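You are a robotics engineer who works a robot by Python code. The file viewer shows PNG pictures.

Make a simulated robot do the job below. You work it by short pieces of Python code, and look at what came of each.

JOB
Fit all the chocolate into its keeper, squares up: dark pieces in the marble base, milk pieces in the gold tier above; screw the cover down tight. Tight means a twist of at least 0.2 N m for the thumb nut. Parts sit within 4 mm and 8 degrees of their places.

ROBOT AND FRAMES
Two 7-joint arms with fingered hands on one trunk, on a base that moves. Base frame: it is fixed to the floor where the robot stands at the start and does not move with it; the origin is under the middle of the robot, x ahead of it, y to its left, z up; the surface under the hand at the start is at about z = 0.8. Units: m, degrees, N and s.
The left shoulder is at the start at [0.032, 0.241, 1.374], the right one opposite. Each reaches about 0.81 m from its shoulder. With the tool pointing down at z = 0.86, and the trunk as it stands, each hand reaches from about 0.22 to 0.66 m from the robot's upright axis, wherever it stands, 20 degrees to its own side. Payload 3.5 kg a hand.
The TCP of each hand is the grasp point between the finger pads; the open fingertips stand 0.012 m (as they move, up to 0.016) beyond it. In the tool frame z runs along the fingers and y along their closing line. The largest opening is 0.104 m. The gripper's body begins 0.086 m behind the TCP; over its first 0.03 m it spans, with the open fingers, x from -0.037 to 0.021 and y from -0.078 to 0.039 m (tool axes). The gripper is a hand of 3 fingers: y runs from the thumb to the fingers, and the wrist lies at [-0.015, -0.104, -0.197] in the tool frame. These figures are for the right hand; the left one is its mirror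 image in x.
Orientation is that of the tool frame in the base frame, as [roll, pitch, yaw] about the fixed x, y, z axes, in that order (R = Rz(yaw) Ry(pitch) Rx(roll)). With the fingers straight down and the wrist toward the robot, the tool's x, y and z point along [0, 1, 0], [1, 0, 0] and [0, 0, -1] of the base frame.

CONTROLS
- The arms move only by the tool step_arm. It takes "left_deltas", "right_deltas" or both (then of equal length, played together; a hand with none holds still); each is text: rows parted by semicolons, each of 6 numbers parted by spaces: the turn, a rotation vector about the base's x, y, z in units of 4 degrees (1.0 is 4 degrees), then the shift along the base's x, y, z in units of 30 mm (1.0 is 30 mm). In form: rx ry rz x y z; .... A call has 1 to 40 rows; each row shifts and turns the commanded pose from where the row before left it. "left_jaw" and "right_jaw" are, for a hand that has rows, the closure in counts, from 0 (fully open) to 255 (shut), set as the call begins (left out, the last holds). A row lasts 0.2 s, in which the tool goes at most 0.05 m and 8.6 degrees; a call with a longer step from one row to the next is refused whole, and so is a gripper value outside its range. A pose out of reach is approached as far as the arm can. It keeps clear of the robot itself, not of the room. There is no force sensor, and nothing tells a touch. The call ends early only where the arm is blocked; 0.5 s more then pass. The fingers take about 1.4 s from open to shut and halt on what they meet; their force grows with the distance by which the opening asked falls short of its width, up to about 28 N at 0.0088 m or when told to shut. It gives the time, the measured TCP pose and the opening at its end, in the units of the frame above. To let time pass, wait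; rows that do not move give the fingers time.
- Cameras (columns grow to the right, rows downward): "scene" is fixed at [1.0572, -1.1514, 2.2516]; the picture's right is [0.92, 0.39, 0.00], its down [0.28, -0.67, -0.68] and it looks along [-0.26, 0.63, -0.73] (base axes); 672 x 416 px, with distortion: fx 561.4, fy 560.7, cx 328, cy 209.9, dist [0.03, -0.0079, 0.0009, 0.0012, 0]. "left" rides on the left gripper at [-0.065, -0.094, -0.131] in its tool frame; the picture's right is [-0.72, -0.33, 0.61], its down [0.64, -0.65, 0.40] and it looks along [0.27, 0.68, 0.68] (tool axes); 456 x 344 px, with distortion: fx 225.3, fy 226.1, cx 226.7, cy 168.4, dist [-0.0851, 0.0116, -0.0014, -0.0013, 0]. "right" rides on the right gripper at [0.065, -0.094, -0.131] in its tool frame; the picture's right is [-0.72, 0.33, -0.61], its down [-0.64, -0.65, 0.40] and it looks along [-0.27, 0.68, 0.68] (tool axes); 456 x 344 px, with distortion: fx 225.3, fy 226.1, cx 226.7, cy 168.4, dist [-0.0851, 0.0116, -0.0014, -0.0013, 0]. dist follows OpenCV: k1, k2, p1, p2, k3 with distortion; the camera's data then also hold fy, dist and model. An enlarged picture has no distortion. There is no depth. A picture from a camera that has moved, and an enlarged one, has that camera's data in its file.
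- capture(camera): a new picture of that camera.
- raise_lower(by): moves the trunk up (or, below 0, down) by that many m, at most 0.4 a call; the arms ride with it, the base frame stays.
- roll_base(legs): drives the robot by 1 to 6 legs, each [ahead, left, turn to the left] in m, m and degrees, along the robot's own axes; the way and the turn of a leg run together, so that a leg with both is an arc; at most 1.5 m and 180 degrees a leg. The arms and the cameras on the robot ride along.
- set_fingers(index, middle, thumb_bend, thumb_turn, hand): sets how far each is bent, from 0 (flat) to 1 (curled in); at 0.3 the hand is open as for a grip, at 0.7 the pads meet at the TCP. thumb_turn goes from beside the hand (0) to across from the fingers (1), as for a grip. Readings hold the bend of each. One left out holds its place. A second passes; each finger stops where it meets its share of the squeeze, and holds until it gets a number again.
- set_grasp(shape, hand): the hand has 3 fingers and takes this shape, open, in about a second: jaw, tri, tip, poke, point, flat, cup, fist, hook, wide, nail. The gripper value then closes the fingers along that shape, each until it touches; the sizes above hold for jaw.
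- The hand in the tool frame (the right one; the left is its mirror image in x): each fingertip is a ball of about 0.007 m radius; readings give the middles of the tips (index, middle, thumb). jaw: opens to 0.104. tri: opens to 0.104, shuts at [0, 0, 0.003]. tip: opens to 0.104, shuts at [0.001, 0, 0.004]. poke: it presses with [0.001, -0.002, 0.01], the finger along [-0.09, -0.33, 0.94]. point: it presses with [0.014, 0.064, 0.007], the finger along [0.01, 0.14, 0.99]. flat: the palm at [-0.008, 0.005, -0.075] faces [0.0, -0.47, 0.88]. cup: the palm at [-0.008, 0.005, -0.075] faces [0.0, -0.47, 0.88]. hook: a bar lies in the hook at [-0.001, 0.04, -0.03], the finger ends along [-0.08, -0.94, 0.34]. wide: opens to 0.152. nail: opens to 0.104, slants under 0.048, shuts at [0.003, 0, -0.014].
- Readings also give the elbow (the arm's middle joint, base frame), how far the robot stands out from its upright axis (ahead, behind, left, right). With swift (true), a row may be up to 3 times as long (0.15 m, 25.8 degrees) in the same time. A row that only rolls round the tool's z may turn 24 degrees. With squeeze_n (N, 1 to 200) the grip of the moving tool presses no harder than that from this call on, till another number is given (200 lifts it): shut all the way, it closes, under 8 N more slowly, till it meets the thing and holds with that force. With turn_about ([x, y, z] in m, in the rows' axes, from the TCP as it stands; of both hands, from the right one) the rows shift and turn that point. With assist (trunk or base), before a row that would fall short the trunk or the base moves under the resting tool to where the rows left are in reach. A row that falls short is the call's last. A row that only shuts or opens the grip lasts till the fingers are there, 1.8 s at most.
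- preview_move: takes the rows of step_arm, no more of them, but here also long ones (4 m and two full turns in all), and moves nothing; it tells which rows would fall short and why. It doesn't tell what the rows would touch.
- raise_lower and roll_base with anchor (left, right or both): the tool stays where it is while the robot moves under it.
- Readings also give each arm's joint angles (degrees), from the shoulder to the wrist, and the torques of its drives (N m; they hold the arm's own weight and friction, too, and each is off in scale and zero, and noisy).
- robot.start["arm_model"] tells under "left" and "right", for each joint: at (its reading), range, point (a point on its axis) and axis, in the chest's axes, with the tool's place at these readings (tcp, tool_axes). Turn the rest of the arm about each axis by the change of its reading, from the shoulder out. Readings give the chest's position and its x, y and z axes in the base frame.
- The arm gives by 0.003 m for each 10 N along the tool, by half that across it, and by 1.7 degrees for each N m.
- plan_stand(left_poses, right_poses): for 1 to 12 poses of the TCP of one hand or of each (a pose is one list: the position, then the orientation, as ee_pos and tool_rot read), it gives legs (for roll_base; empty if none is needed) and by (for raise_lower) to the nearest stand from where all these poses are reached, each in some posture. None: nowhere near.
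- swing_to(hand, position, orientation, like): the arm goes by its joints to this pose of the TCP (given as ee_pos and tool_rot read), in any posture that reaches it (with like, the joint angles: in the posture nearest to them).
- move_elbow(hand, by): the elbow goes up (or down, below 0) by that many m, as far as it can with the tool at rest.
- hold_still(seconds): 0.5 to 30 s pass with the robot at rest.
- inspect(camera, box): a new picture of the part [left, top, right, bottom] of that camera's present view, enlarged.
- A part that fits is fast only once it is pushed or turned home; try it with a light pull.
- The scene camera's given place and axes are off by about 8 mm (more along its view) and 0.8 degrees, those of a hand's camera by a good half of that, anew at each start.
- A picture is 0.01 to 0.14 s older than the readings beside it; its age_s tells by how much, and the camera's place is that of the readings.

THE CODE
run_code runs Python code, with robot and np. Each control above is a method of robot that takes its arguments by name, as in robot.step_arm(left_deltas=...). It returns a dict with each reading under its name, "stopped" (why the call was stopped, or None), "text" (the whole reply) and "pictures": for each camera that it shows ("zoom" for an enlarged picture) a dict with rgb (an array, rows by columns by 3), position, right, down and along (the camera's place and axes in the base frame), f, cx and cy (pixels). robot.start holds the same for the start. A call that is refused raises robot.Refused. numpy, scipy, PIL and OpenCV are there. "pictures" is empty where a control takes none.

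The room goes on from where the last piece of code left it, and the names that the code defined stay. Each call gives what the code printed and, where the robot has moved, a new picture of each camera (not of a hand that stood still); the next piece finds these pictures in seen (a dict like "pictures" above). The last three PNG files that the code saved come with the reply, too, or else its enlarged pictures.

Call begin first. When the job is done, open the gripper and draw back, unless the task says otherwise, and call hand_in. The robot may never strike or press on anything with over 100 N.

Request:
begin()

```text
The code runs in /workdir/runs/start0.
clock: 0.0
left_ee_pos: [0.3866, 0.1363, 1.1208]
left_tool_rot: [179.9, 0.0, 90.0]
left_width: 0.1036
left_shape: jaw
left_bend: [0.3, 0.3, 0.3, 0.97]
left_fingertips: [[-0.0062, 0.0582, 0.0032], [0.0109, 0.0594, 0.0038], [0.0002, -0.0595, 0.0014]]
left_joint angles: [16.7, -1.5, -20.8, 135.9, -9.9, -115.2, 14.6]
left_joint torques: [6.96, -2.45, 0.3, 3.6, -0.12, 0.54, 0.07]
left_elbow: [0.1347, 0.2246, 1.0913]
right_ee_pos: [0.4495, -0.2095, 1.1051]
right_tool_rot: [180.0, 0.0, 90.0]
right_width: 0.1037
right_shape: jaw
right_bend: [0.3, 0.3, 0.3, 0.97]
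right_fingertips: [[0.0057, 0.0573, 0.0041], [-0.011, 0.0586, 0.0035], [-0.0003, -0.0593, 0.0019]]
right_joint angles: [21.5, 10.2, -9.7, 124.4, 6.9, -105.3, 14.2]
right_joint torques: [6.35, 0.35, 1.66, 3.86, -0.15, 0.65, -0.05]
right_elbow: [0.1575, -0.2896, 1.1036]
trunk travel left (down, up): [-0.469, 0.285]
robot x, y, heading: [-0.0007, 0.0017, 0.2]
stands out: [0.525, 0.24, 0.297, 0.346]
chest position: [0.0116, 0.0002, 1.3741]
chest axes: [[0.9995, 0.0, -0.0322], [0.0, 1.0, 0.0], [0.0322, 0.0, 0.9995]]
at 0 s; pictures: scene, right, left
```

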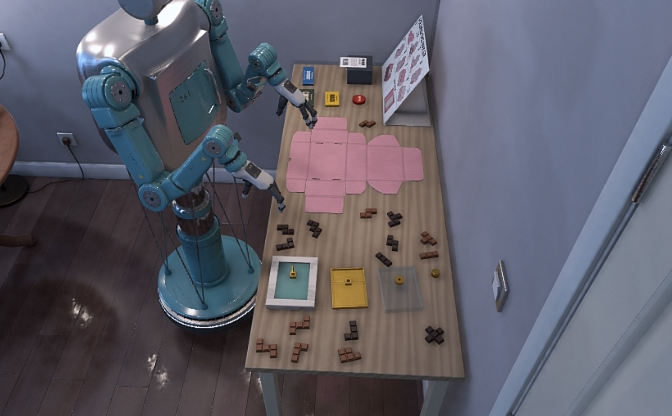

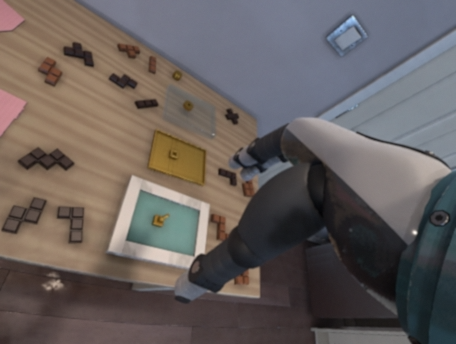

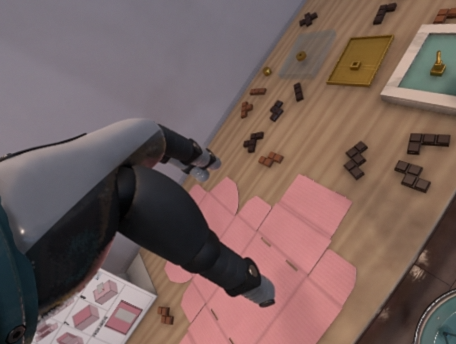

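```python
import pickle
from PIL import Image
print(robot.start.keys())
for k,v in robot.start['pictures'].items():
    print(k,{a:b for a,b in v.items() if a!='rgb'})
print(robot.start['arm_model'])
r=robot.inspect(camera='scene',box=[240,190,470,380])
z=r['pictures']['zoom']; print(z['rgb'].shape,{a:b for a,b in z.items() if a!='rgb'})
print(r['text'])
```

```text
dict_keys(['stopped', 'text', 'clock', 'left_ee_pos', 'left_tool_rot', 'left_width', 'left_shape', 'left_bend', 'left_fingertips', 'left_joint angles', 'left_joint torques', 'left_elbow', 'right_ee_pos', 'right_tool_rot', 'right_width', 'right_shape', 'right_bend', 'right_fingertips', 'right_joint angles', 'right_joint torques', 'right_elbow', 'trunk travel left (down, up)', 'robot x, y, heading', 'stands out', 'chest position', 'chest axes', 'pictures', 'arm_model'])
scene {'position': array([ 1.0572, -1.1514,  2.2516]), 'right': array([0.9224, 0.3862, 0.    ]), 'down': array([ 0.2816, -0.6726, -0.6843]), 'along': array([-0.2643,  0.6312, -0.7292]), 'f': 561.4, 'cx': 328.0, 'cy': 209.9, 'fy': 560.7, 'dist': array([ 0.03  , -0.0079,  0.0009,  0.0012,  0.    ]), 'model': 'radial', 'age_s': 0.093}
right {'position': array([ 0.3559, -0.1442,  1.2355]), 'right': array([ 0.3284, -0.7185,  0.6132]), 'down': array([-0.6514, -0.6424, -0.4037]), 'along': array([ 0.6839, -0.2668, -0.679 ]), 'f': 225.3, 'cx': 226.7, 'cy': 168.4, 'fy': 226.1, 'dist': array([-0.0851,  0.0116, -0.0014, -0.0013,  0.    ]), 'model': 'radial', 'age_s': 0.046}
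left {'position': array([0.292 , 0.0724, 1.2514]), 'right': array([-0.3249, -0.7196, -0.6136]), 'down': array([-0.6537,  0.6397, -0.4041]), 'along': array([ 0.6834,  0.2699, -0.6783]), 'f': 225.3, 'cx': 226.7, 'cy': 168.4, 'fy': 226.1, 'dist': array([-0.0851,  0.0116, -0.0014, -0.0013,  0.    ]), 'model': 'radial', 'age_s': 0.039}
{'left': {'at': [16.71, -1.49, -20.77, 135.85, -9.93, -115.15, 14.61], 'range': [[-66.0, 170.0], [-23.0, 147.0], [-147.0, 147.0], [2.0, 144.0], [-164.0, 164.0], [-115.0, 115.0], [-172.0, 172.0]], 'point': [[0.02, 0.1735, 0.0], [0.02, 0.2405, 0.0], [0.046, 0.2382, -0.0866], [0.1324, 0.2225, -0.2808], [0.1935, 0.1943, -0.2158], [0.2722, 0.1511, -0.0491], [0.3067, 0.1511, -0.092]], 'axis': [[0.0, -1.0, 0.0], [0.9578, 0.0, 0.2876], [-0.2875, 0.0259, 0.9574], [-0.3467, -0.9347, -0.0788], [-0.4156, 0.2284, -0.8804], [-0.1965, -0.9677, -0.1582], [-0.6272, 0.0, 0.7789]], 'slides': [False, False, False, False, False, False, False], 'tcp': [0.383, 0.136, -0.2429], 'tool_axes': [[0.0, 1.0, 0.0], [0.9995, 0.0, 0.0322], [0.0322, 0.0, -0.9995]]}, 'right': {'at': [21.47, 10.17, -9.68, 124.38, 6.91, -105.3, 14.17], 'range': [[-66.0, 170.0], [-23.0, 147.0], [-147.0, 147.0], [2.0, 144.0], [-164.0, 164.0], [-115.0, 115.0], [-172.0, 172.0]], 'point': [[0.02, -0.1735, 0.0], [0.02, -0.2405, 0.0], [0.0526, -0.2565, -0.0829], [0.1553, -0.289, -0.2667], [0.229, -0.2695, -0.2124], [0.3356, -0.2247, -0.0625], [0.3701, -0.2247, -0.1053]], 'axis': [[0.0, -1.0, 0.0], [-0.9306, 0.0, -0.3659], [0.3602, -0.1765, -0.916], [0.0928, -0.9703, 0.2235], [0.5627, 0.2363, 0.7921], [0.1909, -0.9695, 0.1536], [0.6273, 0.0001, -0.7788]], 'slides': [False, False, False, False, False, False, False], 'tcp': [0.4463, -0.2096, -0.2563], 'tool_axes': [[-0.0003, 1.0, -0.0001], [0.9995, 0.0003,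 0.0323], [0.0323, 0.0, -0.9995]]}}
(416, 672, 3) {'position': array([ 1.0572, -1.1514,  2.2516]), 'right': array([0.9224, 0.3862, 0.    ]), 'down': array([ 0.2816, -0.6726, -0.6843]), 'along': array([-0.2643,  0.6312, -0.7292]), 'f': 1231.6, 'cx': 277.1, 'cy': 43.7, 'age_s': 0.093}
2.19 times; it has an f, cx and cy of its own
at 0 s; pictures: 002_zoom.png
```

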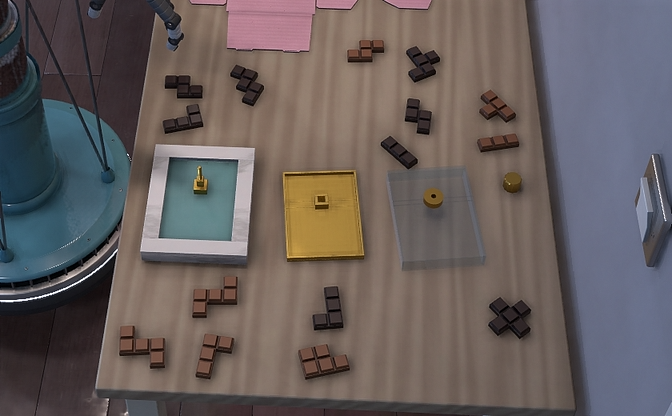

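```python
def zoom(cam,box,name=None):
    r=robot.inspect(camera=cam,box=box)
    z=r['pictures']['zoom']
    if name: Image.fromarray(z['rgb']).save(name)
    return z
Z={}
Z['a']=zoom('scene',[260,245,372,315],'a.png')
Z['b']=zoom('scene',[340,245,452,315],'b.png')
Z['c']=zoom('scene',[250,305,362,375],'c.png')
```

```text
at 0 s; pictures: a.png, b.png, c.png
```

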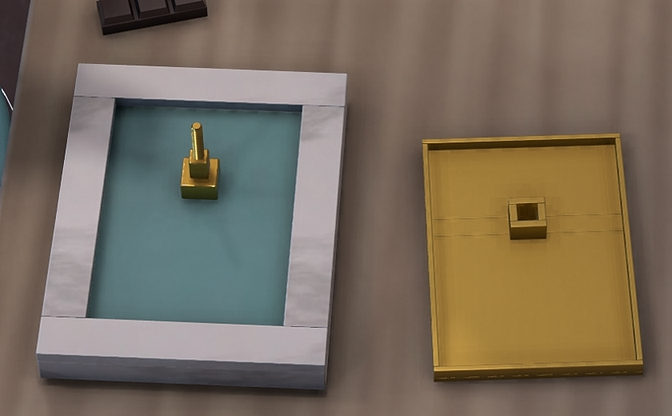

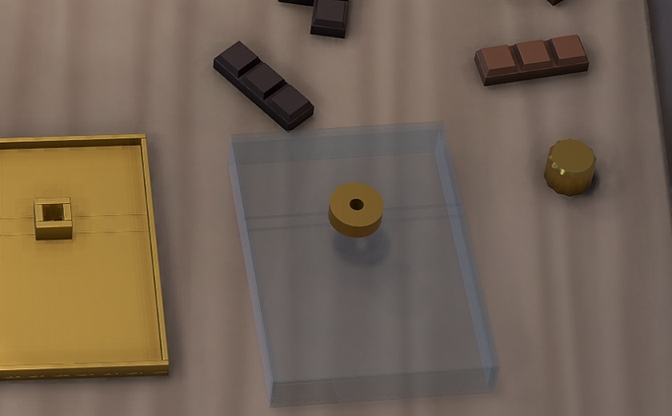

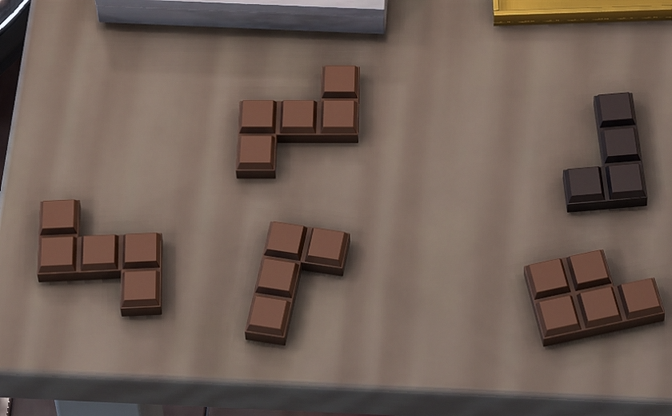

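```python
Z['d']=zoom('scene',[250,195,362,265],'a.png')
Z['e']=zoom('scene',[345,200,457,270],'b.png')
Z['f']=zoom('scene',[335,305,455,375],'c.png')
```

```text
at 0 s; pictures: a.png, b.png, c.png
```

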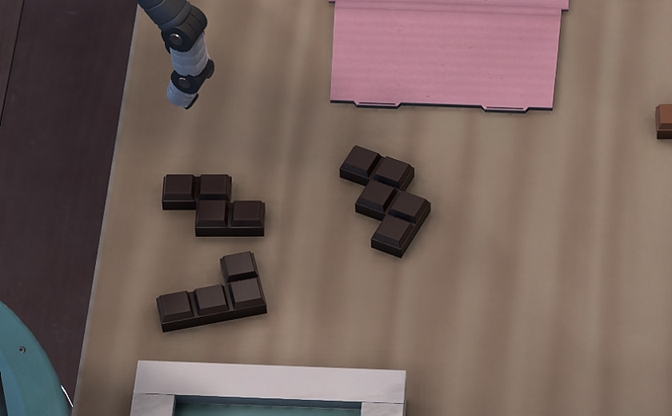

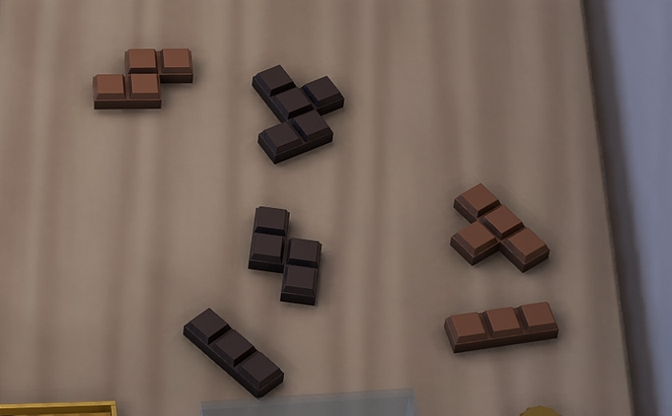

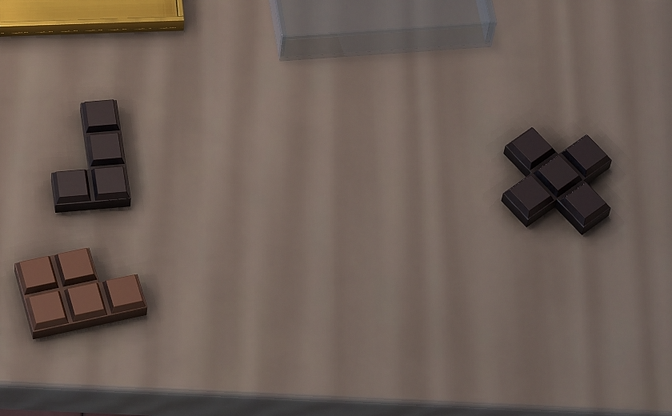

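```python
Z['g']=zoom('scene',[270,10,460,140],'a.png')
Z['h']=zoom('scene',[320,85,420,150],'b.png')
Z['i']=zoom('scene',[260,100,460,230],'c.png')
```

```text
at 0 s; pictures: a.png, b.png, c.png
```

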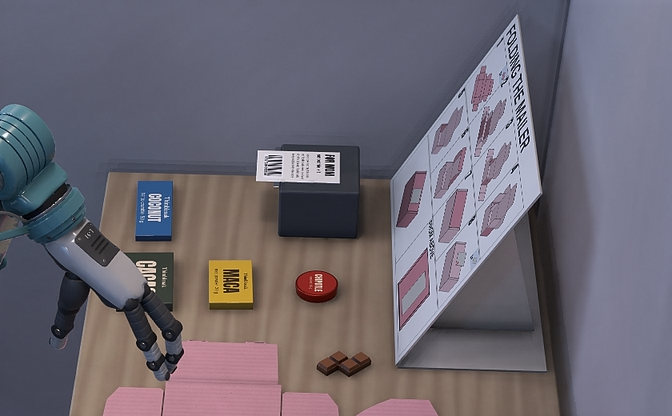

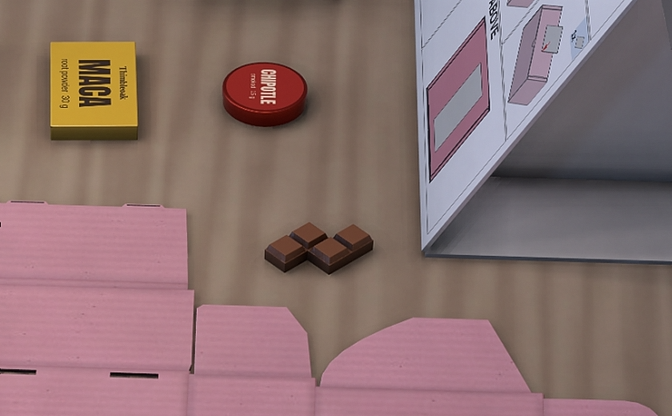

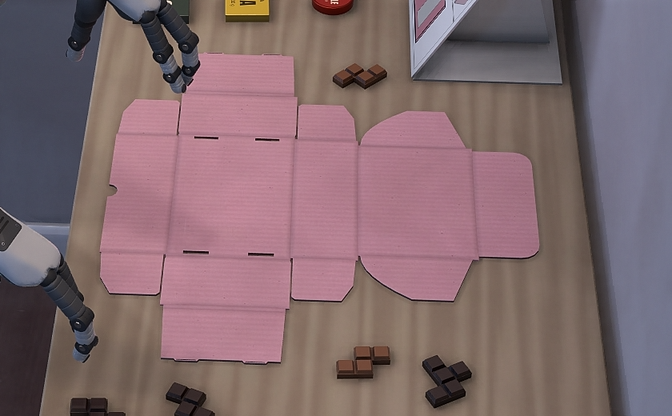

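```python
import cv2
def proj(c,P):
    P=np.asarray(P,float); d=P-c['position']
    x=d@c['right']; y=d@c['down']; zz=d@c['along']
    x=x/zz; y=y/zz
    if 'dist' in c and c.get('dist') is not None:
        k1,k2,p1,p2,k3=c['dist']; r2=x*x+y*y
        rad=1+k1*r2+k2*r2*r2+k3*r2**3
        x,y=x*rad+2*p1*x*y+p2*(r2+2*x*x), y*rad+p1*(r2+2*y*y)+2*p2*x*y
    return np.stack([c['f']*x+c['cx'], c.get('fy',c['f'])*y+c['cy']],-1)
def ray(c,uv):
    uv=np.asarray(uv,float)
    x=(uv[...,0]-c['cx'])/c['f']; y=(uv[...,1]-c['cy'])/c.get('fy',c['f'])
    if c.get('dist') is not None:
        k1,k2,p1,p2,k3=c['dist']; x0,y0=x.copy(),y.copy()
        for _ in range(30):
            r2=x*x+y*y; rad=1+k1*r2+k2*r2*r2+k3*r2**3
            x=(x0-(2*p1*x*y+p2*(r2+2*x*x)))/rad; y=(y0-(p1*(r2+2*y*y)+2*p2*x*y))/rad
    d=x[...,None]*c['right']+y[...,None]*c['down']+c['along']
    return d/np.linalg.norm(d,axis=-1,keepdims=True)
def unproj(c,uv,z):
    d=ray(c,uv); t=(z-c['position'][2])/d[...,2]
    return c['position']+t[...,None]*d
def ortho(c,x0,x1,y0,y1,z,res=0.001):
    # image: right = +x, up = +y
    xs=np.arange(x0,x1,res); ys=np.arange(y1,y0,-res)
    X,Y=np.meshgrid(xs,ys); P=np.stack([X,Y,np.full_like(X,z)],-1)
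    uv=proj(c,P).astype(np.float32)
    uv[((P-c['position'])@c['along'])<=0.01]=-10
    return cv2.remap(c['rgb'],uv[...,0],uv[...,1],cv2.INTER_CUBIC)
def grid(im,x0,x1,y0,y1,res,step=0.05):
    im=im.copy()
    for x in np.arange(np.ceil(x0/step)*step,x1,step):
        u=int(round((x-x0)/res)); cv2.line(im,(u,0),(u,8),(255,255,0),1); cv2.putText(im,'%.2f'%x,(u-14,20),0,0.35,(255,255,0),1)
    for y in np.arange(np.ceil(y0/step)*step,y1,step):
        v=int(round((y1-y)/res)); cv2.line(im,(0,v),(8,v),(255,255,0),1); cv2.putText(im,'%.2f'%y,(10,v+4),0,0.35,(255,255,0),1)
    return im
x0,x1,y0,y1=0.3,1.05,-0.85,-0.1
acc=None
res=0.0008
base=ortho(robot.start['pictures']['scene'],x0,x1,y0,y1,0.81,res)
for k in 'iabcdef':
    c=dict(Z[k]); im=ortho(c,x0,x1,y0,y1,0.81,res); c['rgb']=np.full_like(c['rgb'],255); m=ortho(c,x0,x1,y0,y1,0.81,res)[...,0]>250
    base[m]=im[m]
Image.fromarray(grid(base,x0,x1,y0,y1,res)).save('a.png')
print(unproj(Z['h'],np.array([318,243.]),0.81))
```

```text
[0.49368468 0.61183159 0.81      ]
at 0 s; pictures: a.png
```

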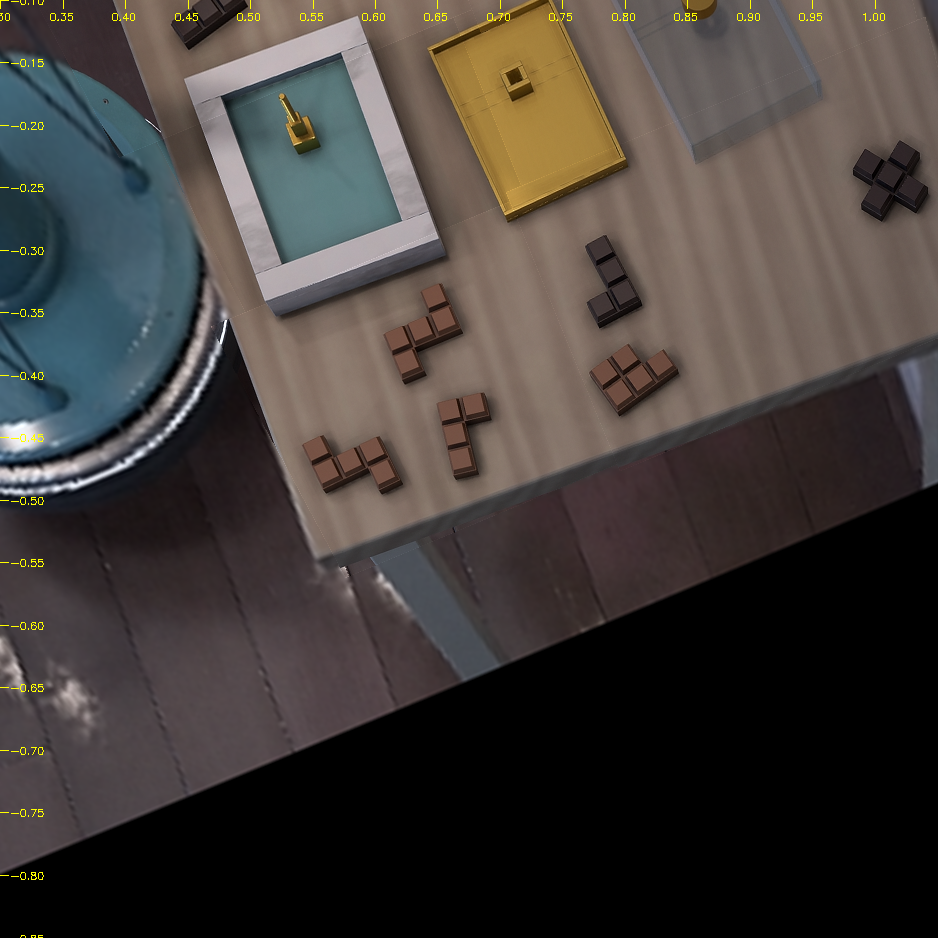

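```python
x0,x1,y0,y1=-0.3,1.15,-0.65,1.1
res=0.0016
base=ortho(robot.start['pictures']['scene'],x0,x1,y0,y1,0.80,res)
for k in 'gihabcdef':
    c=dict(Z[k]); im=ortho(c,x0,x1,y0,y1,0.80,res); c['rgb']=np.full_like(c['rgb'],255); m=ortho(c,x0,x1,y0,y1,0.80,res)[...,0]>250
    base[m]=im[m]
Image.fromarray(grid(base,x0,x1,y0,y1,res,0.1)).save('a.png')
x0,x1,y0,y1=0.3,1.1,-0.55,0.25
res=0.001
a=ortho(robot.start['pictures']['right'],x0,x1,y0,y1,0.80,res)
b=ortho(robot.start['pictures']['left'],x0,x1,y0,y1,0.80,res)
s=ortho(robot.start['pictures']['scene'],x0,x1,y0,y1,0.80,res)
Image.fromarray(np.hstack([grid(a,x0,x1,y0,y1,res),grid(b,x0,x1,y0,y1,res)])).save('b.png')
Image.fromarray(grid(s,x0,x1,y0,y1,res)).save('c.png')
```

```text
at 0 s; pictures: a.png, b.png, c.png
```

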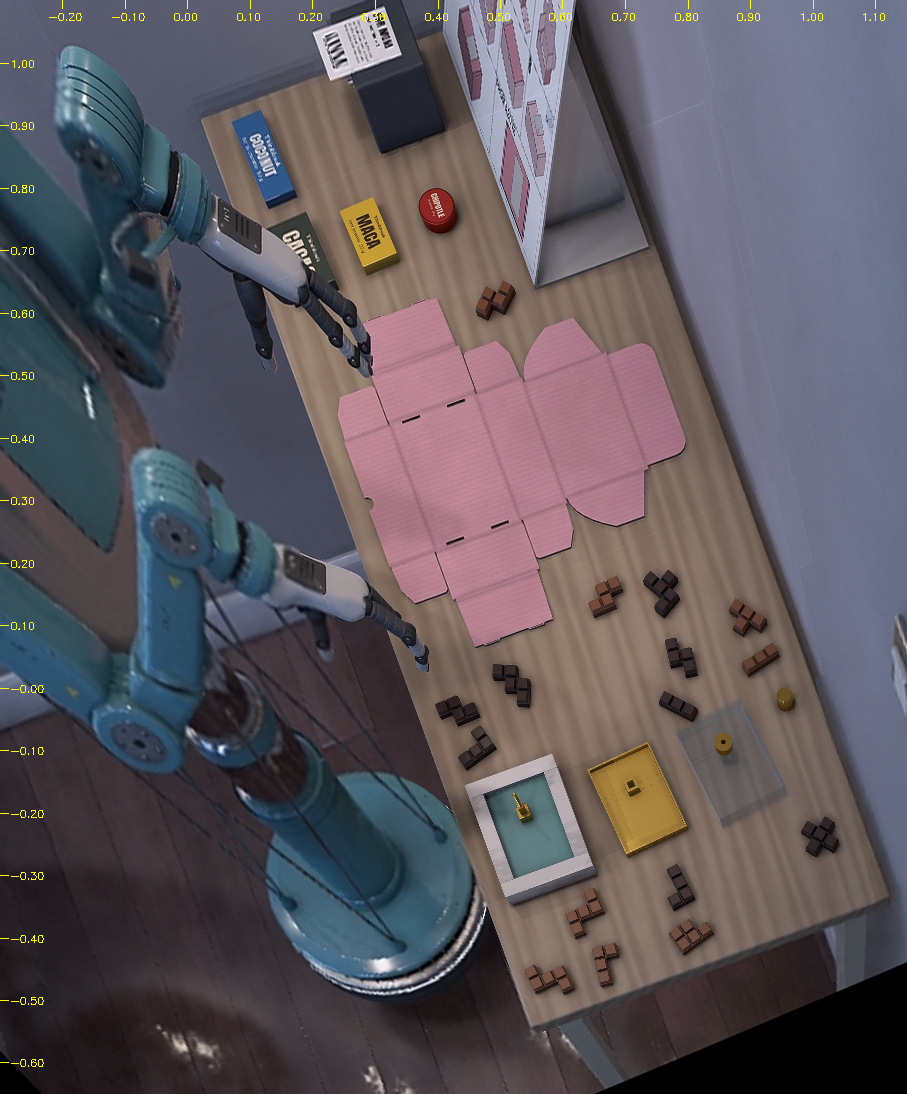

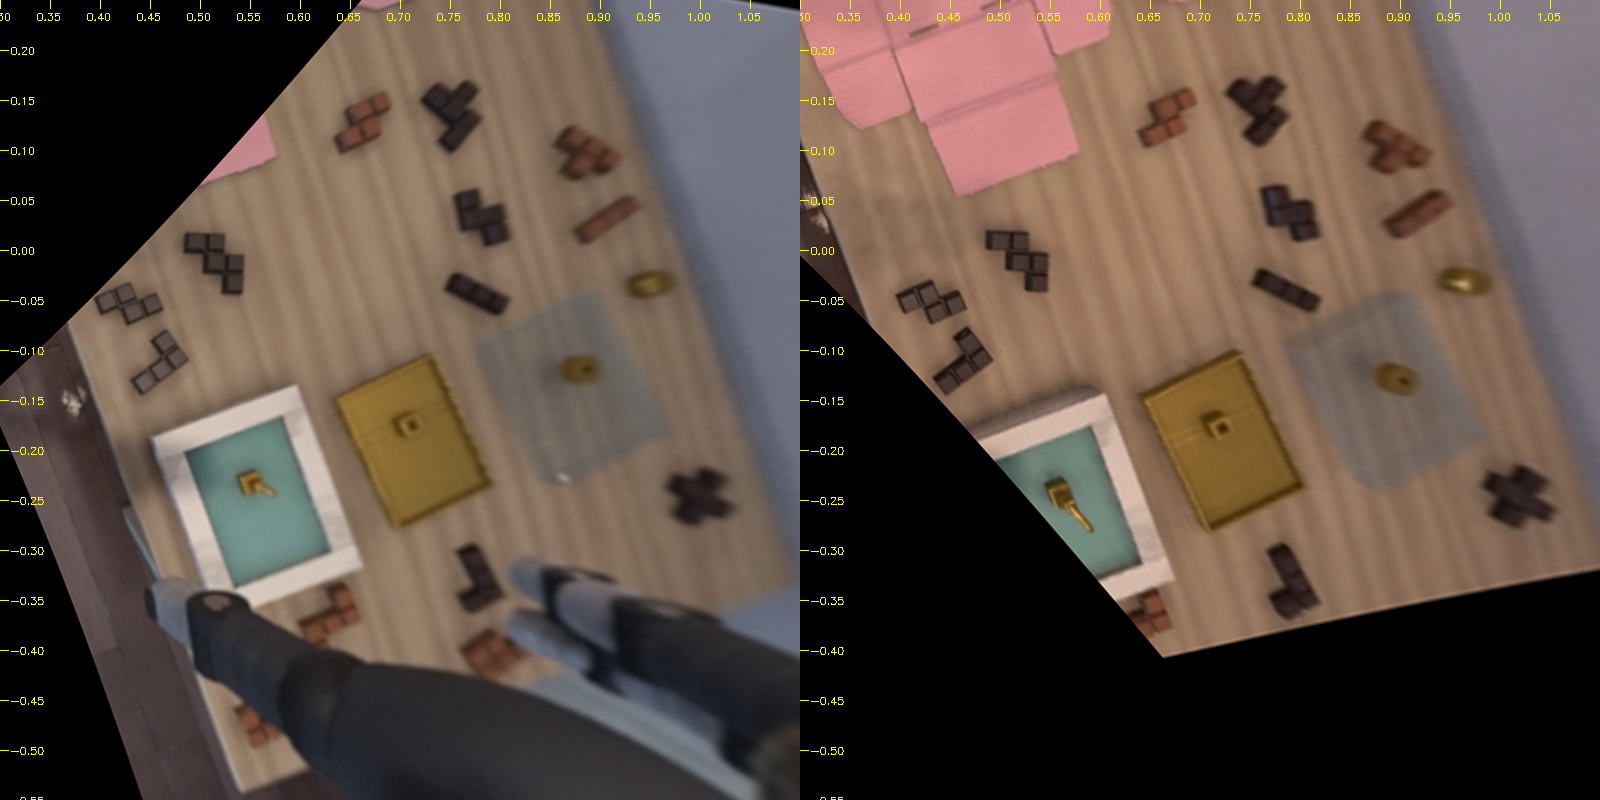

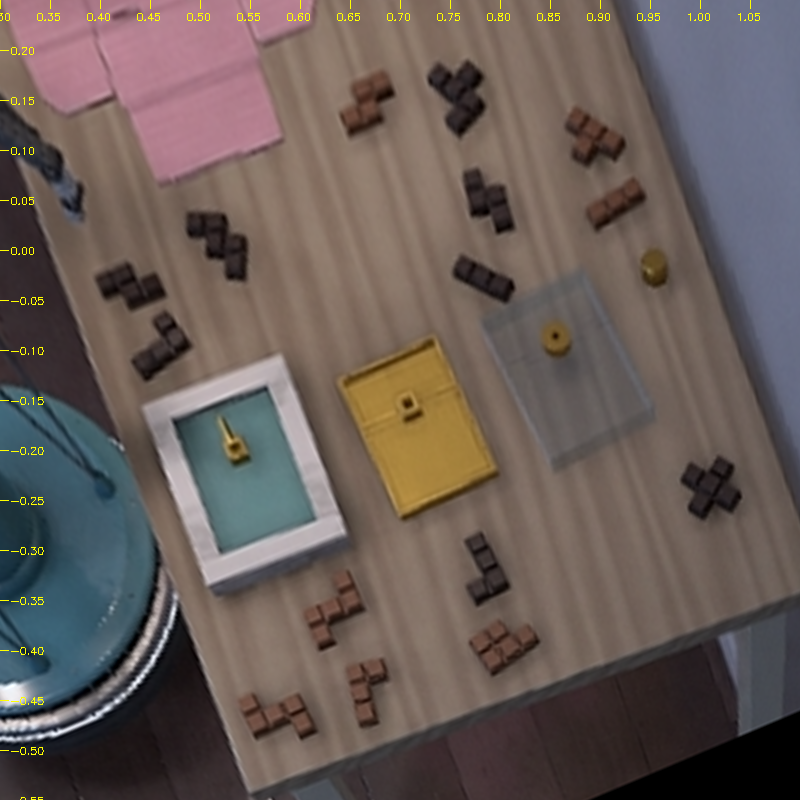

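```python
import time
def parse(s):
    rows=s.split('/'); return [(i,len(rows)-1-j) for j,r in enumerate(rows) for i,ch in enumerate(r) if ch=='X']
SH={'dZ':'XX./.XX','dL':'..X/XXX','dW':'XX./.XX/..X','dF':'.X./.XX/XX.','dS':'X./XX/.X','dI':'XXX','dJ':'.X/.X/XX','dX':'.X./XXX/.X.',
    'mA':'..X/XXX/X..','mB':'X../XXX/..X','mJ':'XX/X./X.','mP':'XX./XXX','mS':'.XX/XX.','mT':'XXX/.X.','mI':'XXX','mZ':'XX./.XX'}
CELLS={k:parse(v) for k,v in SH.items()}
def rotc(c,k):
    for _ in range(k%4): c=[(-y,x) for x,y in c]
    return c
def normc(c):
    mx=min(x for x,y in c); my=min(y for x,y in c); return tuple(sorted((x-mx,y-my) for x,y in c))
def solve(names,post=(2,4)):
    free={(i,j) for i in range(5) for j in range(7)}-{post}
    ors={n:{normc(rotc(CELLS[n],k)):k for k in (3,2,1,0)} for n in names}
    sols=[]
    def rec(free,left,cur):
        if not left: sols.append(dict(cur)); return
        t=min(free)
        for n in left:
            for o,k in ors[n].items():
                f=o[0]; cs={(x-f[0]+t[0],y-f[1]+t[1]) for x,y in o}
                if cs<=free:
                    cur[n]=(k,cs); rec(free-cs,[m for m in left if m!=n],cur); del cur[n]
    rec(free,names,{})
    return sols
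def show(s):
    for j in range(6,-1,-1):
        print(' '.join(next((n[1] for n,(k,cs) in s.items() if (i,j) in cs),'o') for i in range(5)))
    print({n:k for n,(k,cs) in s.items()})
SD=solve([n for n in SH if n[0]=='d']); SM=solve([n for n in SH if n[0]=='m'])
print(len(SD),len(SM))
for s in SD[:10]: show(s)
print('milk')
for s in SM[:20]: show(s)
```

```text
1 1
Z Z J J J
W Z Z S J
W W o S S
I W W X S
I F X X X
I F F X L
F F L L L
{'dF': 0, 'dI': 1, 'dW': 2, 'dZ': 0, 'dL': 0, 'dX': 0, 'dJ': 1, 'dS': 0}
milk
J J T T T
J B B T Z
J B o Z Z
B B A Z P
A A A P P
A S S P P
S S I I I
{'mS': 0, 'mA': 0, 'mB': 1, 'mJ': 0, 'mI': 0, 'mT': 0, 'mP': 1, 'mZ': 1}
at 0 s; pictures: none, as the robot has not moved
```

```python
from scipy.spatial.transform import Rotation as Rot
from scipy.optimize import least_squares
AM=robot.start['arm_model']
def rodr(a,t):
    K=np.array([[0,-a[2],a[1]],[a[2],0,-a[0]],[-a[1],a[0],0]]); return np.eye(3)+np.sin(t)*K+(1-np.cos(t))*K@K
_M={}
for h in ('left','right'):
    m=AM[h]; ax=np.array(m['axis'],float); ax/=np.linalg.norm(ax,axis=1,keepdims=True)
    _M[h]=dict(ax=ax,pt=np.array(m['point']),at=np.radians(m['at']),lo=np.radians(np.array(m['range'])[:,0]),hi=np.radians(np.array(m['range'])[:,1]),tcp=np.array(m['tcp']),R=np.array(m['tool_axes']).T)
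def fk(h,q,full=False):
    m=_M[h]; R=np.eye(3); t=np.zeros(3); A=[];P=[]
    for i in range(7):
        A.append(R@m['ax'][i]); P.append(R@m['pt'][i]+t)
        Ri=rodr(m['ax'][i],q[i]-m['at'][i]); ti=m['pt'][i]-Ri@m['pt'][i]
        t=R@ti+t; R=R@Ri
    p=R@m['tcp']+t; Rt=R@m['R']
    if full: return p,Rt,np.array(A),np.array(P)
    return p,Rt
def ik(h,p,R,q0,margin=np.radians(3),it=60):
    m=_M[h]; q=np.array(q0,float)
    lo=m['lo']+margin; hi=m['hi']-margin
    for _ in range(it):
        pp,RR,A,P=fk(h,q,True)
        e=np.r_[p-pp,0.3*cv2.Rodrigues(R@RR.T)[0].ravel()]
        if np.linalg.norm(e)<2e-4: return q,True
        J=np.vstack([np.cross(A,pp-P).T,0.3*A.T])
        dq=J.T@np.linalg.solve(J@J.T+1e-4*np.eye(6),e)
        act=~(((q<=lo+1e-6)&(dq<0))|((q>=hi-1e-6)&(dq>0)))
        if not act.all():
            J=J*act; dq=J.T@np.linalg.solve(J@J.T+1e-4*np.eye(6),e)
        s=np.abs(dq).max()
        if s>0.4: dq*=0.4/s
        q=np.clip(q+dq,lo,hi)
    return q,False
def Rz(d): return Rot.from_euler('z',d,degrees=True).as_matrix()
R0=np.array([[0,1,0],[1,0,0],[0,0,-1.]]).T
def Rdown(psi): return Rz(psi)@R0   # psi = direction of tool y (thumb -> fingers)
Cp=np.array(robot.start['chest position']); CR=np.array(robot.start['chest axes']).T
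def yawrange(h,p,Cp,CR):
    res={}
    q0=_M[h]['at']
    for psi0 in (0,30,60,-30):
        q,ok=ik(h,CR.T@(p-Cp),CR.T@Rdown(psi0),q0,it=100)
        if ok: break
    if not ok: return None
    out=[]
    for sg in (-1,1):
        qq=q; psi=psi0
        while abs(psi)<270:
            q2,ok=ik(h,CR.T@(p-Cp),CR.T@Rdown(psi+sg*10),qq)
            if not ok: break
            qq=q2; psi+=sg*10
        out.append(psi)
    return out
for dz in (0,-0.1):
  print('dz',dz)
  for x in (0.3,0.35,0.4,0.45,0.5,0.55,0.6,0.65):
    print(x,[yawrange('right',np.array([x,y,0.83]),Cp+[0,0,dz],CR) for y in (0.1,0,-0.1,-0.2,-0.3,-0.4)])
```

```text
dz 0
0.3 [[-30, 140], [-100, 200], [-120, 260], [-140, 270], [-240, 250], [-240, 190]]
0.35 [[-20, 120], [-80, 150], [-140, 220], [-170, 220], [-210, 200], [-210, 160]]
0.4 [[-10, 100], [-60, 120], [-110, 140], [-150, 150], [-160, 130], [-150, 90]]
0.45 [[0, 70], [-50, 90], [-80, 100], [-110, 100], [-120, 90], [-120, 60]]
0.5 [None, [-30, 70], [-60, 80], [-80, 70], [-90, 60], [-90, 40]]
0.55 [None, None, [-30, 50], [-50, 50], [-60, 40], [-60, 10]]
0.6 [None, None, None, [-10, 10], None, None]
0.65 [None, None, None, None, None, None]
dz -0.1
0.3 [[-40, 170], [-60, 260], [-80, 270], [-100, 270], [-120, 260], [-260, 210]]
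0.35 [[-40, 150], [-60, 240], [-80, 250], [-100, 240], [-120, 230], [-230, 190]]
0.4 [[-30, 130], [-70, 160], [-80, 220], [-100, 220], [-140, 200], [-210, 170]]
0.45 [[-20, 100], [-80, 130], [-100, 150], [-120, 190], [-180, 170], [-160, 100]]
0.5 [[-10, 80], [-60, 100], [-90, 110], [-120, 110], [-130, 100], [-120, 70]]
0.55 [[10, 50], [-40, 70], [-70, 80], [-90, 80], [-100, 70], [-100, 50]]
0.6 [None, [-10, 40], [-40, 50], [-60, 50], [-70, 40], [-70, 20]]
0.65 [None, None, None, [-30, 20], [-30, 10], None]
at 0 s; pictures: none, as the robot has not moved
```

```python
r=robot.roll_base(legs=[[0,0,20],[0.04,-0.17,0]])
print(r['text'])
```

```text
clock: 3.1
left_ee_pos: [0.413, 0.1119, 1.1189]
left_tool_rot: [180.0, -0.1, 110.0]
left_width: 0.1036
left_shape: jaw
left_bend: [0.3, 0.3, 0.3, 0.97]
left_fingertips: [[-0.0062, 0.0582, 0.0032], [0.0109, 0.0594, 0.0038], [0.0002, -0.0595, 0.0014]]
left_joint angles: [16.7, -1.5, -20.8, 135.9, -9.9, -115.2, 14.6]
left_joint torques: [6.8, -2.62, 0.34, 3.62, -0.07, 0.56, 0.07]
left_elbow: [0.1457, 0.1045, 1.0888]
right_ee_pos: [0.5899, -0.1915, 1.1042]
right_tool_rot: [180.0, -0.1, 110.0]
right_width: 0.1037
right_shape: jaw
right_bend: [0.3, 0.3, 0.3, 0.97]
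right_fingertips: [[0.0057, 0.0573, 0.0041], [-0.011, 0.0586, 0.0035], [-0.0003, -0.0593, 0.0019]]
right_joint angles: [21.5, 10.2, -9.7, 124.4, 6.9, -105.3, 14.2]
right_joint torques: [6.22, 0.56, 1.69, 3.57, -0.16, 0.62, -0.02]
right_elbow: [0.3451, -0.367, 1.1044]
trunk travel left (down, up): [-0.469, 0.285]
robot x, y, heading: [0.0968, -0.1461, 20.3]
stands out: [0.525, 0.24, 0.297, 0.345]
chest position: [0.1073, -0.1443, 1.375]
chest axes: [[0.9395, 0.3411, -0.0322], [-0.3413, 0.94, -0.0005], [0.0301, 0.0114, 0.9995]]
at 3 s; pictures: scene, right, left
```

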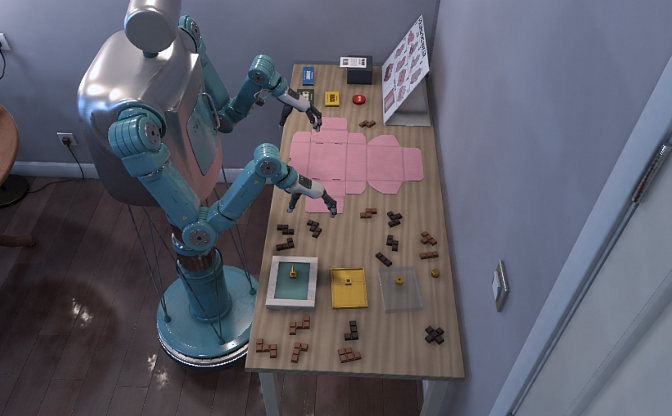

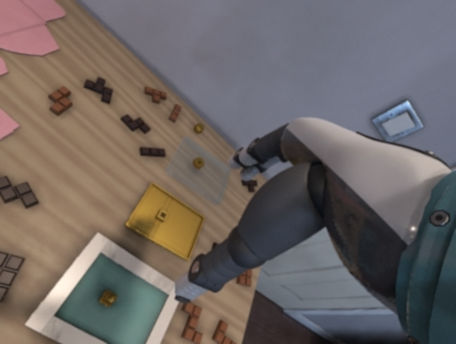

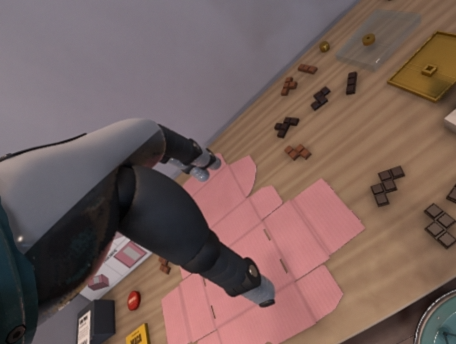

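```python
S={}
def upd(r):
    S.update({k:v for k,v in r.items() if k not in('pictures','text')}); return r
def pose(h):
    return np.array(S[h+'_ee_pos']), Rot.from_euler('xyz',S[h+'_tool_rot'],degrees=True).as_matrix()
r=upd(robot.raise_lower(by=-0.08)); print(r['text'])
for sh in ('tip','nail','tri','jaw'):
    r=upd(robot.set_grasp(shape=sh,hand='right')); print(sh,r['right_fingertips'],r['right_bend'],r['right_width'],r['right_ee_pos'],r['right_tool_rot'])
    for j in (150,190,215):
        r=upd(robot.step_arm(right_deltas='0 0 0 0 0 0',right_jaw=j)); print(j,r['right_fingertips'],r['right_bend'],r['right_width'],r['right_ee_pos'],r['right_tool_rot'],list(r['pictures']))
print(r['text'])
```

```text
clock: 4.7
left_ee_pos: [0.4129, 0.112, 1.0389]
left_tool_rot: [179.9, 0.0, 109.8]
left_width: 0.1036
left_shape: jaw
left_bend: [0.3, 0.3, 0.3, 0.97]
left_fingertips: [[-0.0062, 0.0582, 0.0032], [0.0109, 0.0594, 0.0038], [0.0002, -0.0595, 0.0014]]
left_joint angles: [15.4, -6.3, -19.3, 138.4, -15.0, -115.0, 8.7]
left_joint torques: [6.18, -2.5, -0.28, 3.2, 0.0, 0.63, 0.13]
left_elbow: [0.1501, 0.0855, 1.0088]
right_ee_pos: [0.5912, -0.1926, 1.0248]
right_tool_rot: [179.9, -0.1, 110.0]
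right_width: 0.1037
right_shape: jaw
right_bend: [0.3, 0.3, 0.3, 0.97]
right_fingertips: [[0.0057, 0.0573, 0.0041], [-0.011, 0.0586, 0.0035], [-0.0003, -0.0593, 0.0019]]
right_joint angles: [22.0, 11.0, -10.0, 127.3, 7.3, -106.5, 15.2]
right_joint torques: [5.76, 0.23, 1.43, 3.38, -0.19, 0.73, -0.04]
right_elbow: [0.3493, -0.3686, 1.0221]
trunk travel left (down, up): [-0.389, 0.365]
robot x, y, heading: [0.0969, -0.1464, 20.3]
stands out: [0.525, 0.24, 0.299, 0.351]
chest position: [0.1191, -0.1401, 1.295]
chest axes: [[0.9379, 0.3405, -0.0667], [-0.3412, 0.94, -0.0001], [0.0627, 0.0228, 0.9978]]
tip [[-0.0005, 0.0578, 0.0019], [-0.0091, -0.0028, -0.0469], [-0.0003, -0.0593, 0.0019]] [0.31, 0.92, 0.3, 0.97] 0.0979 [0.5904, -0.1925, 1.0255] [180.0, -0.1, 110.0]
150 [[-0.0001, 0.0281, 0.004], [-0.0086, -0.0034, -0.0472], [0.0005, -0.0293, 0.0028]] [0.53, 0.93, 0.54, 1.0] 0.0424 [0.5905, -0.1925, 1.0253] [180.0, -0.1, 110.0] []
190 [[0.0009, 0.0184, 0.004], [-0.009, -0.0044, -0.0479], [-0.0002, -0.0178, 0.0035]] [0.61, 0.93, 0.62, 1.0] 0.023 [0.5905, -0.1925, 1.0253] [180.0, -0.1, 110.0] []
215 [[0.0019, 0.0091, 0.0018], [-0.0092, -0.0039, -0.0493], [0.0011, -0.0076, 0.001]] [0.7, 0.94, 0.65, 1.0] 0.0153 [0.5905, -0.1925, 1.0253] [180.0, -0.1, 110.0] []
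nail [[0.0, 0.0584, 0.0016], [-0.0084, -0.0045, -0.0467], [-0.0002, -0.0589, 0.0021]] [0.32, 0.93, 0.34, 0.98] 0.0909 [0.5905, -0.1925, 1.0253] [180.0, -0.1, 110.0]
150 [[0.0008, 0.0281, -0.0144], [-0.0084, -0.0045, -0.0467], [0.0009, -0.03, -0.0141]] [0.63, 0.93, 0.4, 1.0] 0.0431 [0.5905, -0.1925, 1.0253] [180.0, -0.1, 110.0] []
190 [[0.0021, 0.0216, -0.014], [-0.0084, -0.0045, -0.0467], [0.0016, -0.0217, -0.0153]] [0.71, 0.93, 0.5, 1.0] 0.0282 [0.5905, -0.1925, 1.0253] [180.0, -0.1, 110.0] []
215 [[0.0026, 0.016, -0.0135], [-0.0084, -0.0045, -0.0467], [0.0028, -0.0164, -0.0146]] [0.73, 0.93, 0.5, 1.0] 0.0162 [0.5905, -0.1925, 1.0253] [180.0, -0.1, 110.0] []
tri [[0.0064, 0.0589, 0.0031], [-0.0106, 0.0501, 0.0047], [0.0005, -0.0562, 0.0016]] [0.31, 0.36, 0.36, 0.98] 0.0915 [0.5905, -0.1925, 1.0253] [180.0, -0.1, 110.0]
150 [[0.0083, 0.0268, 0.004], [-0.0096, 0.0278, 0.0027], [0.0, -0.0277, 0.0032]] [0.55, 0.54, 0.54, 1.0] 0.0419 [0.5905, -0.1925, 1.0253] [180.0, -0.1, 110.0] []
190 [[0.0085, 0.0204, 0.0038], [-0.0091, 0.021, 0.0044], [0.0003, -0.0202, 0.0036]] [0.6, 0.59, 0.61, 1.0] 0.0253 [0.5905, -0.1925, 1.0253] [180.0, -0.1, 110.0] []
215 [[0.0079, 0.0158, 0.0042], [-0.0088, 0.0152, 0.0036], [0.0004, -0.015, 0.0034]] [0.63, 0.64, 0.64, 1.0] 0.0153 [0.5905, -0.1925, 1.0253] [180.0, -0.1, 110.0] []
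jaw [[0.0062, 0.0584, 0.0034], [-0.0111, 0.0567, 0.0041], [0.0, -0.0579, 0.0017]] [0.31, 0.31, 0.33, 0.98] 0.0967 [0.5905, -0.1925, 1.0253] [180.0, -0.1, 110.0]
150 [[0.0061, 0.0285, 0.0044], [-0.0103, 0.0282, 0.0043], [0.0001, -0.0281, 0.003]] [0.54, 0.54, 0.53, 1.0] 0.0427 [0.5905, -0.1925, 1.0253] [180.0, -0.1, 110.0] []
190 [[0.0048, 0.0173, 0.0025], [-0.0107, 0.0183, 0.0044], [0.0008, -0.0184, 0.0016]] [0.63, 0.61, 0.6, 1.0] 0.0249 [0.5905, -0.1925, 1.0253] [180.0, -0.1, 110.0] []
215 [[0.0064, 0.013, 0.0041], [-0.0112, 0.0151, 0.0036], [-0.0008, -0.0139, 0.0028]] [0.64, 0.64, 0.65, 1.0] 0.0145 [0.5905, -0.1925, 1.0253] [180.0, -0.1, 110.0] []
clock: 26.3
left_ee_pos: [0.4129, 0.1121, 1.0387]
left_tool_rot: [-180.0, 0.0, 109.9]
left_width: 0.1036
left_shape: jaw
left_bend: [0.3, 0.3, 0.3, 0.97]
left_fingertips: [[-0.0062, 0.0582, 0.0032], [0.0109, 0.0594, 0.0038], [0.0002, -0.0595, 0.0014]]
left_joint angles: [15.4, -6.2, -19.3, 138.4, -15.0, -115.1, 8.7]
left_joint torques: [6.41, -2.92, -0.29, 3.5, -0.08, 0.54, 0.07]
left_elbow: [0.1505, 0.0846, 1.0075]
right_ee_pos: [0.5905, -0.1925, 1.0253]
right_tool_rot: [180.0, -0.1, 110.0]
right_width: 0.0145
right_shape: jaw
right_bend: [0.64, 0.64, 0.65, 1.0]
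right_fingertips: [[0.0064, 0.013, 0.0041], [-0.0112, 0.0151, 0.0036], [-0.0008, -0.0139, 0.0028]]
right_joint angles: [22.0, 11.0, -10.0, 127.2, 7.3, -106.4, 15.2]
right_joint torques: [5.81, 0.46, 1.9, 3.49, -0.16, 0.66, -0.03]
right_elbow: [0.3493, -0.3686, 1.0221]
right joints allow a turn about the tool's z of: [50.0, -230.0]
trunk travel left (down, up): [-0.389, 0.365]
robot x, y, heading: [0.0969, -0.1464, 20.3]
stands out: [0.504, 0.24, 0.299, 0.351]
chest position: [0.1201, -0.1406, 1.2951]
chest axes: [[0.9378, 0.3405, -0.0673], [-0.3412, 0.94, 0.0], [0.0632, 0.023, 0.9977]]
at 26 s; pictures: scene, right, left
```

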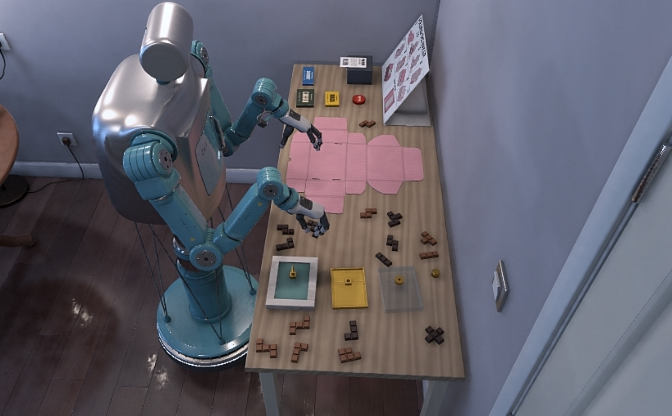

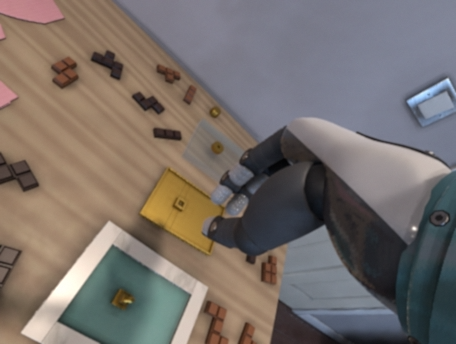

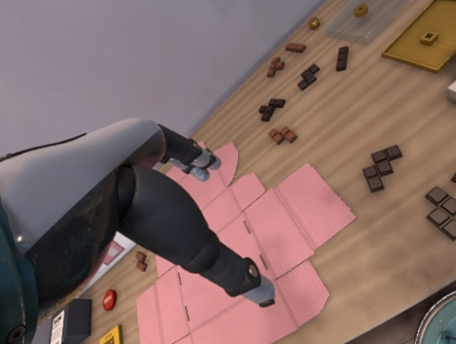

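```python
ims=[]
for sh in ('tri','tip','nail'):
    upd(robot.set_grasp(shape=sh,hand='right'))
    r=upd(robot.step_arm(right_deltas='0 0 0 0 0 0',right_jaw=200))
    z=zoom('right',[165,150,295,270]); 
    zs=zoom('scene',[270,180,350,250])
    print(z['rgb'].shape,zs['rgb'].shape,z['f'])
    ims.append(np.hstack([cv2.resize(z['rgb'],None,fx=416/z['rgb'].shape[0],fy=416/z['rgb'].shape[0]),zs['rgb']]))
for im,n in zip(ims,'abc'): Image.fromarray(im).save(n+'.png')
```

```text
(347, 456, 3) (416, 672, 3) 637.1
(347, 456, 3) (416, 672, 3) 637.1
(347, 456, 3) (416, 672, 3) 637.1
at 36 s; pictures: scene, right, a.png, b.png, c.png
```

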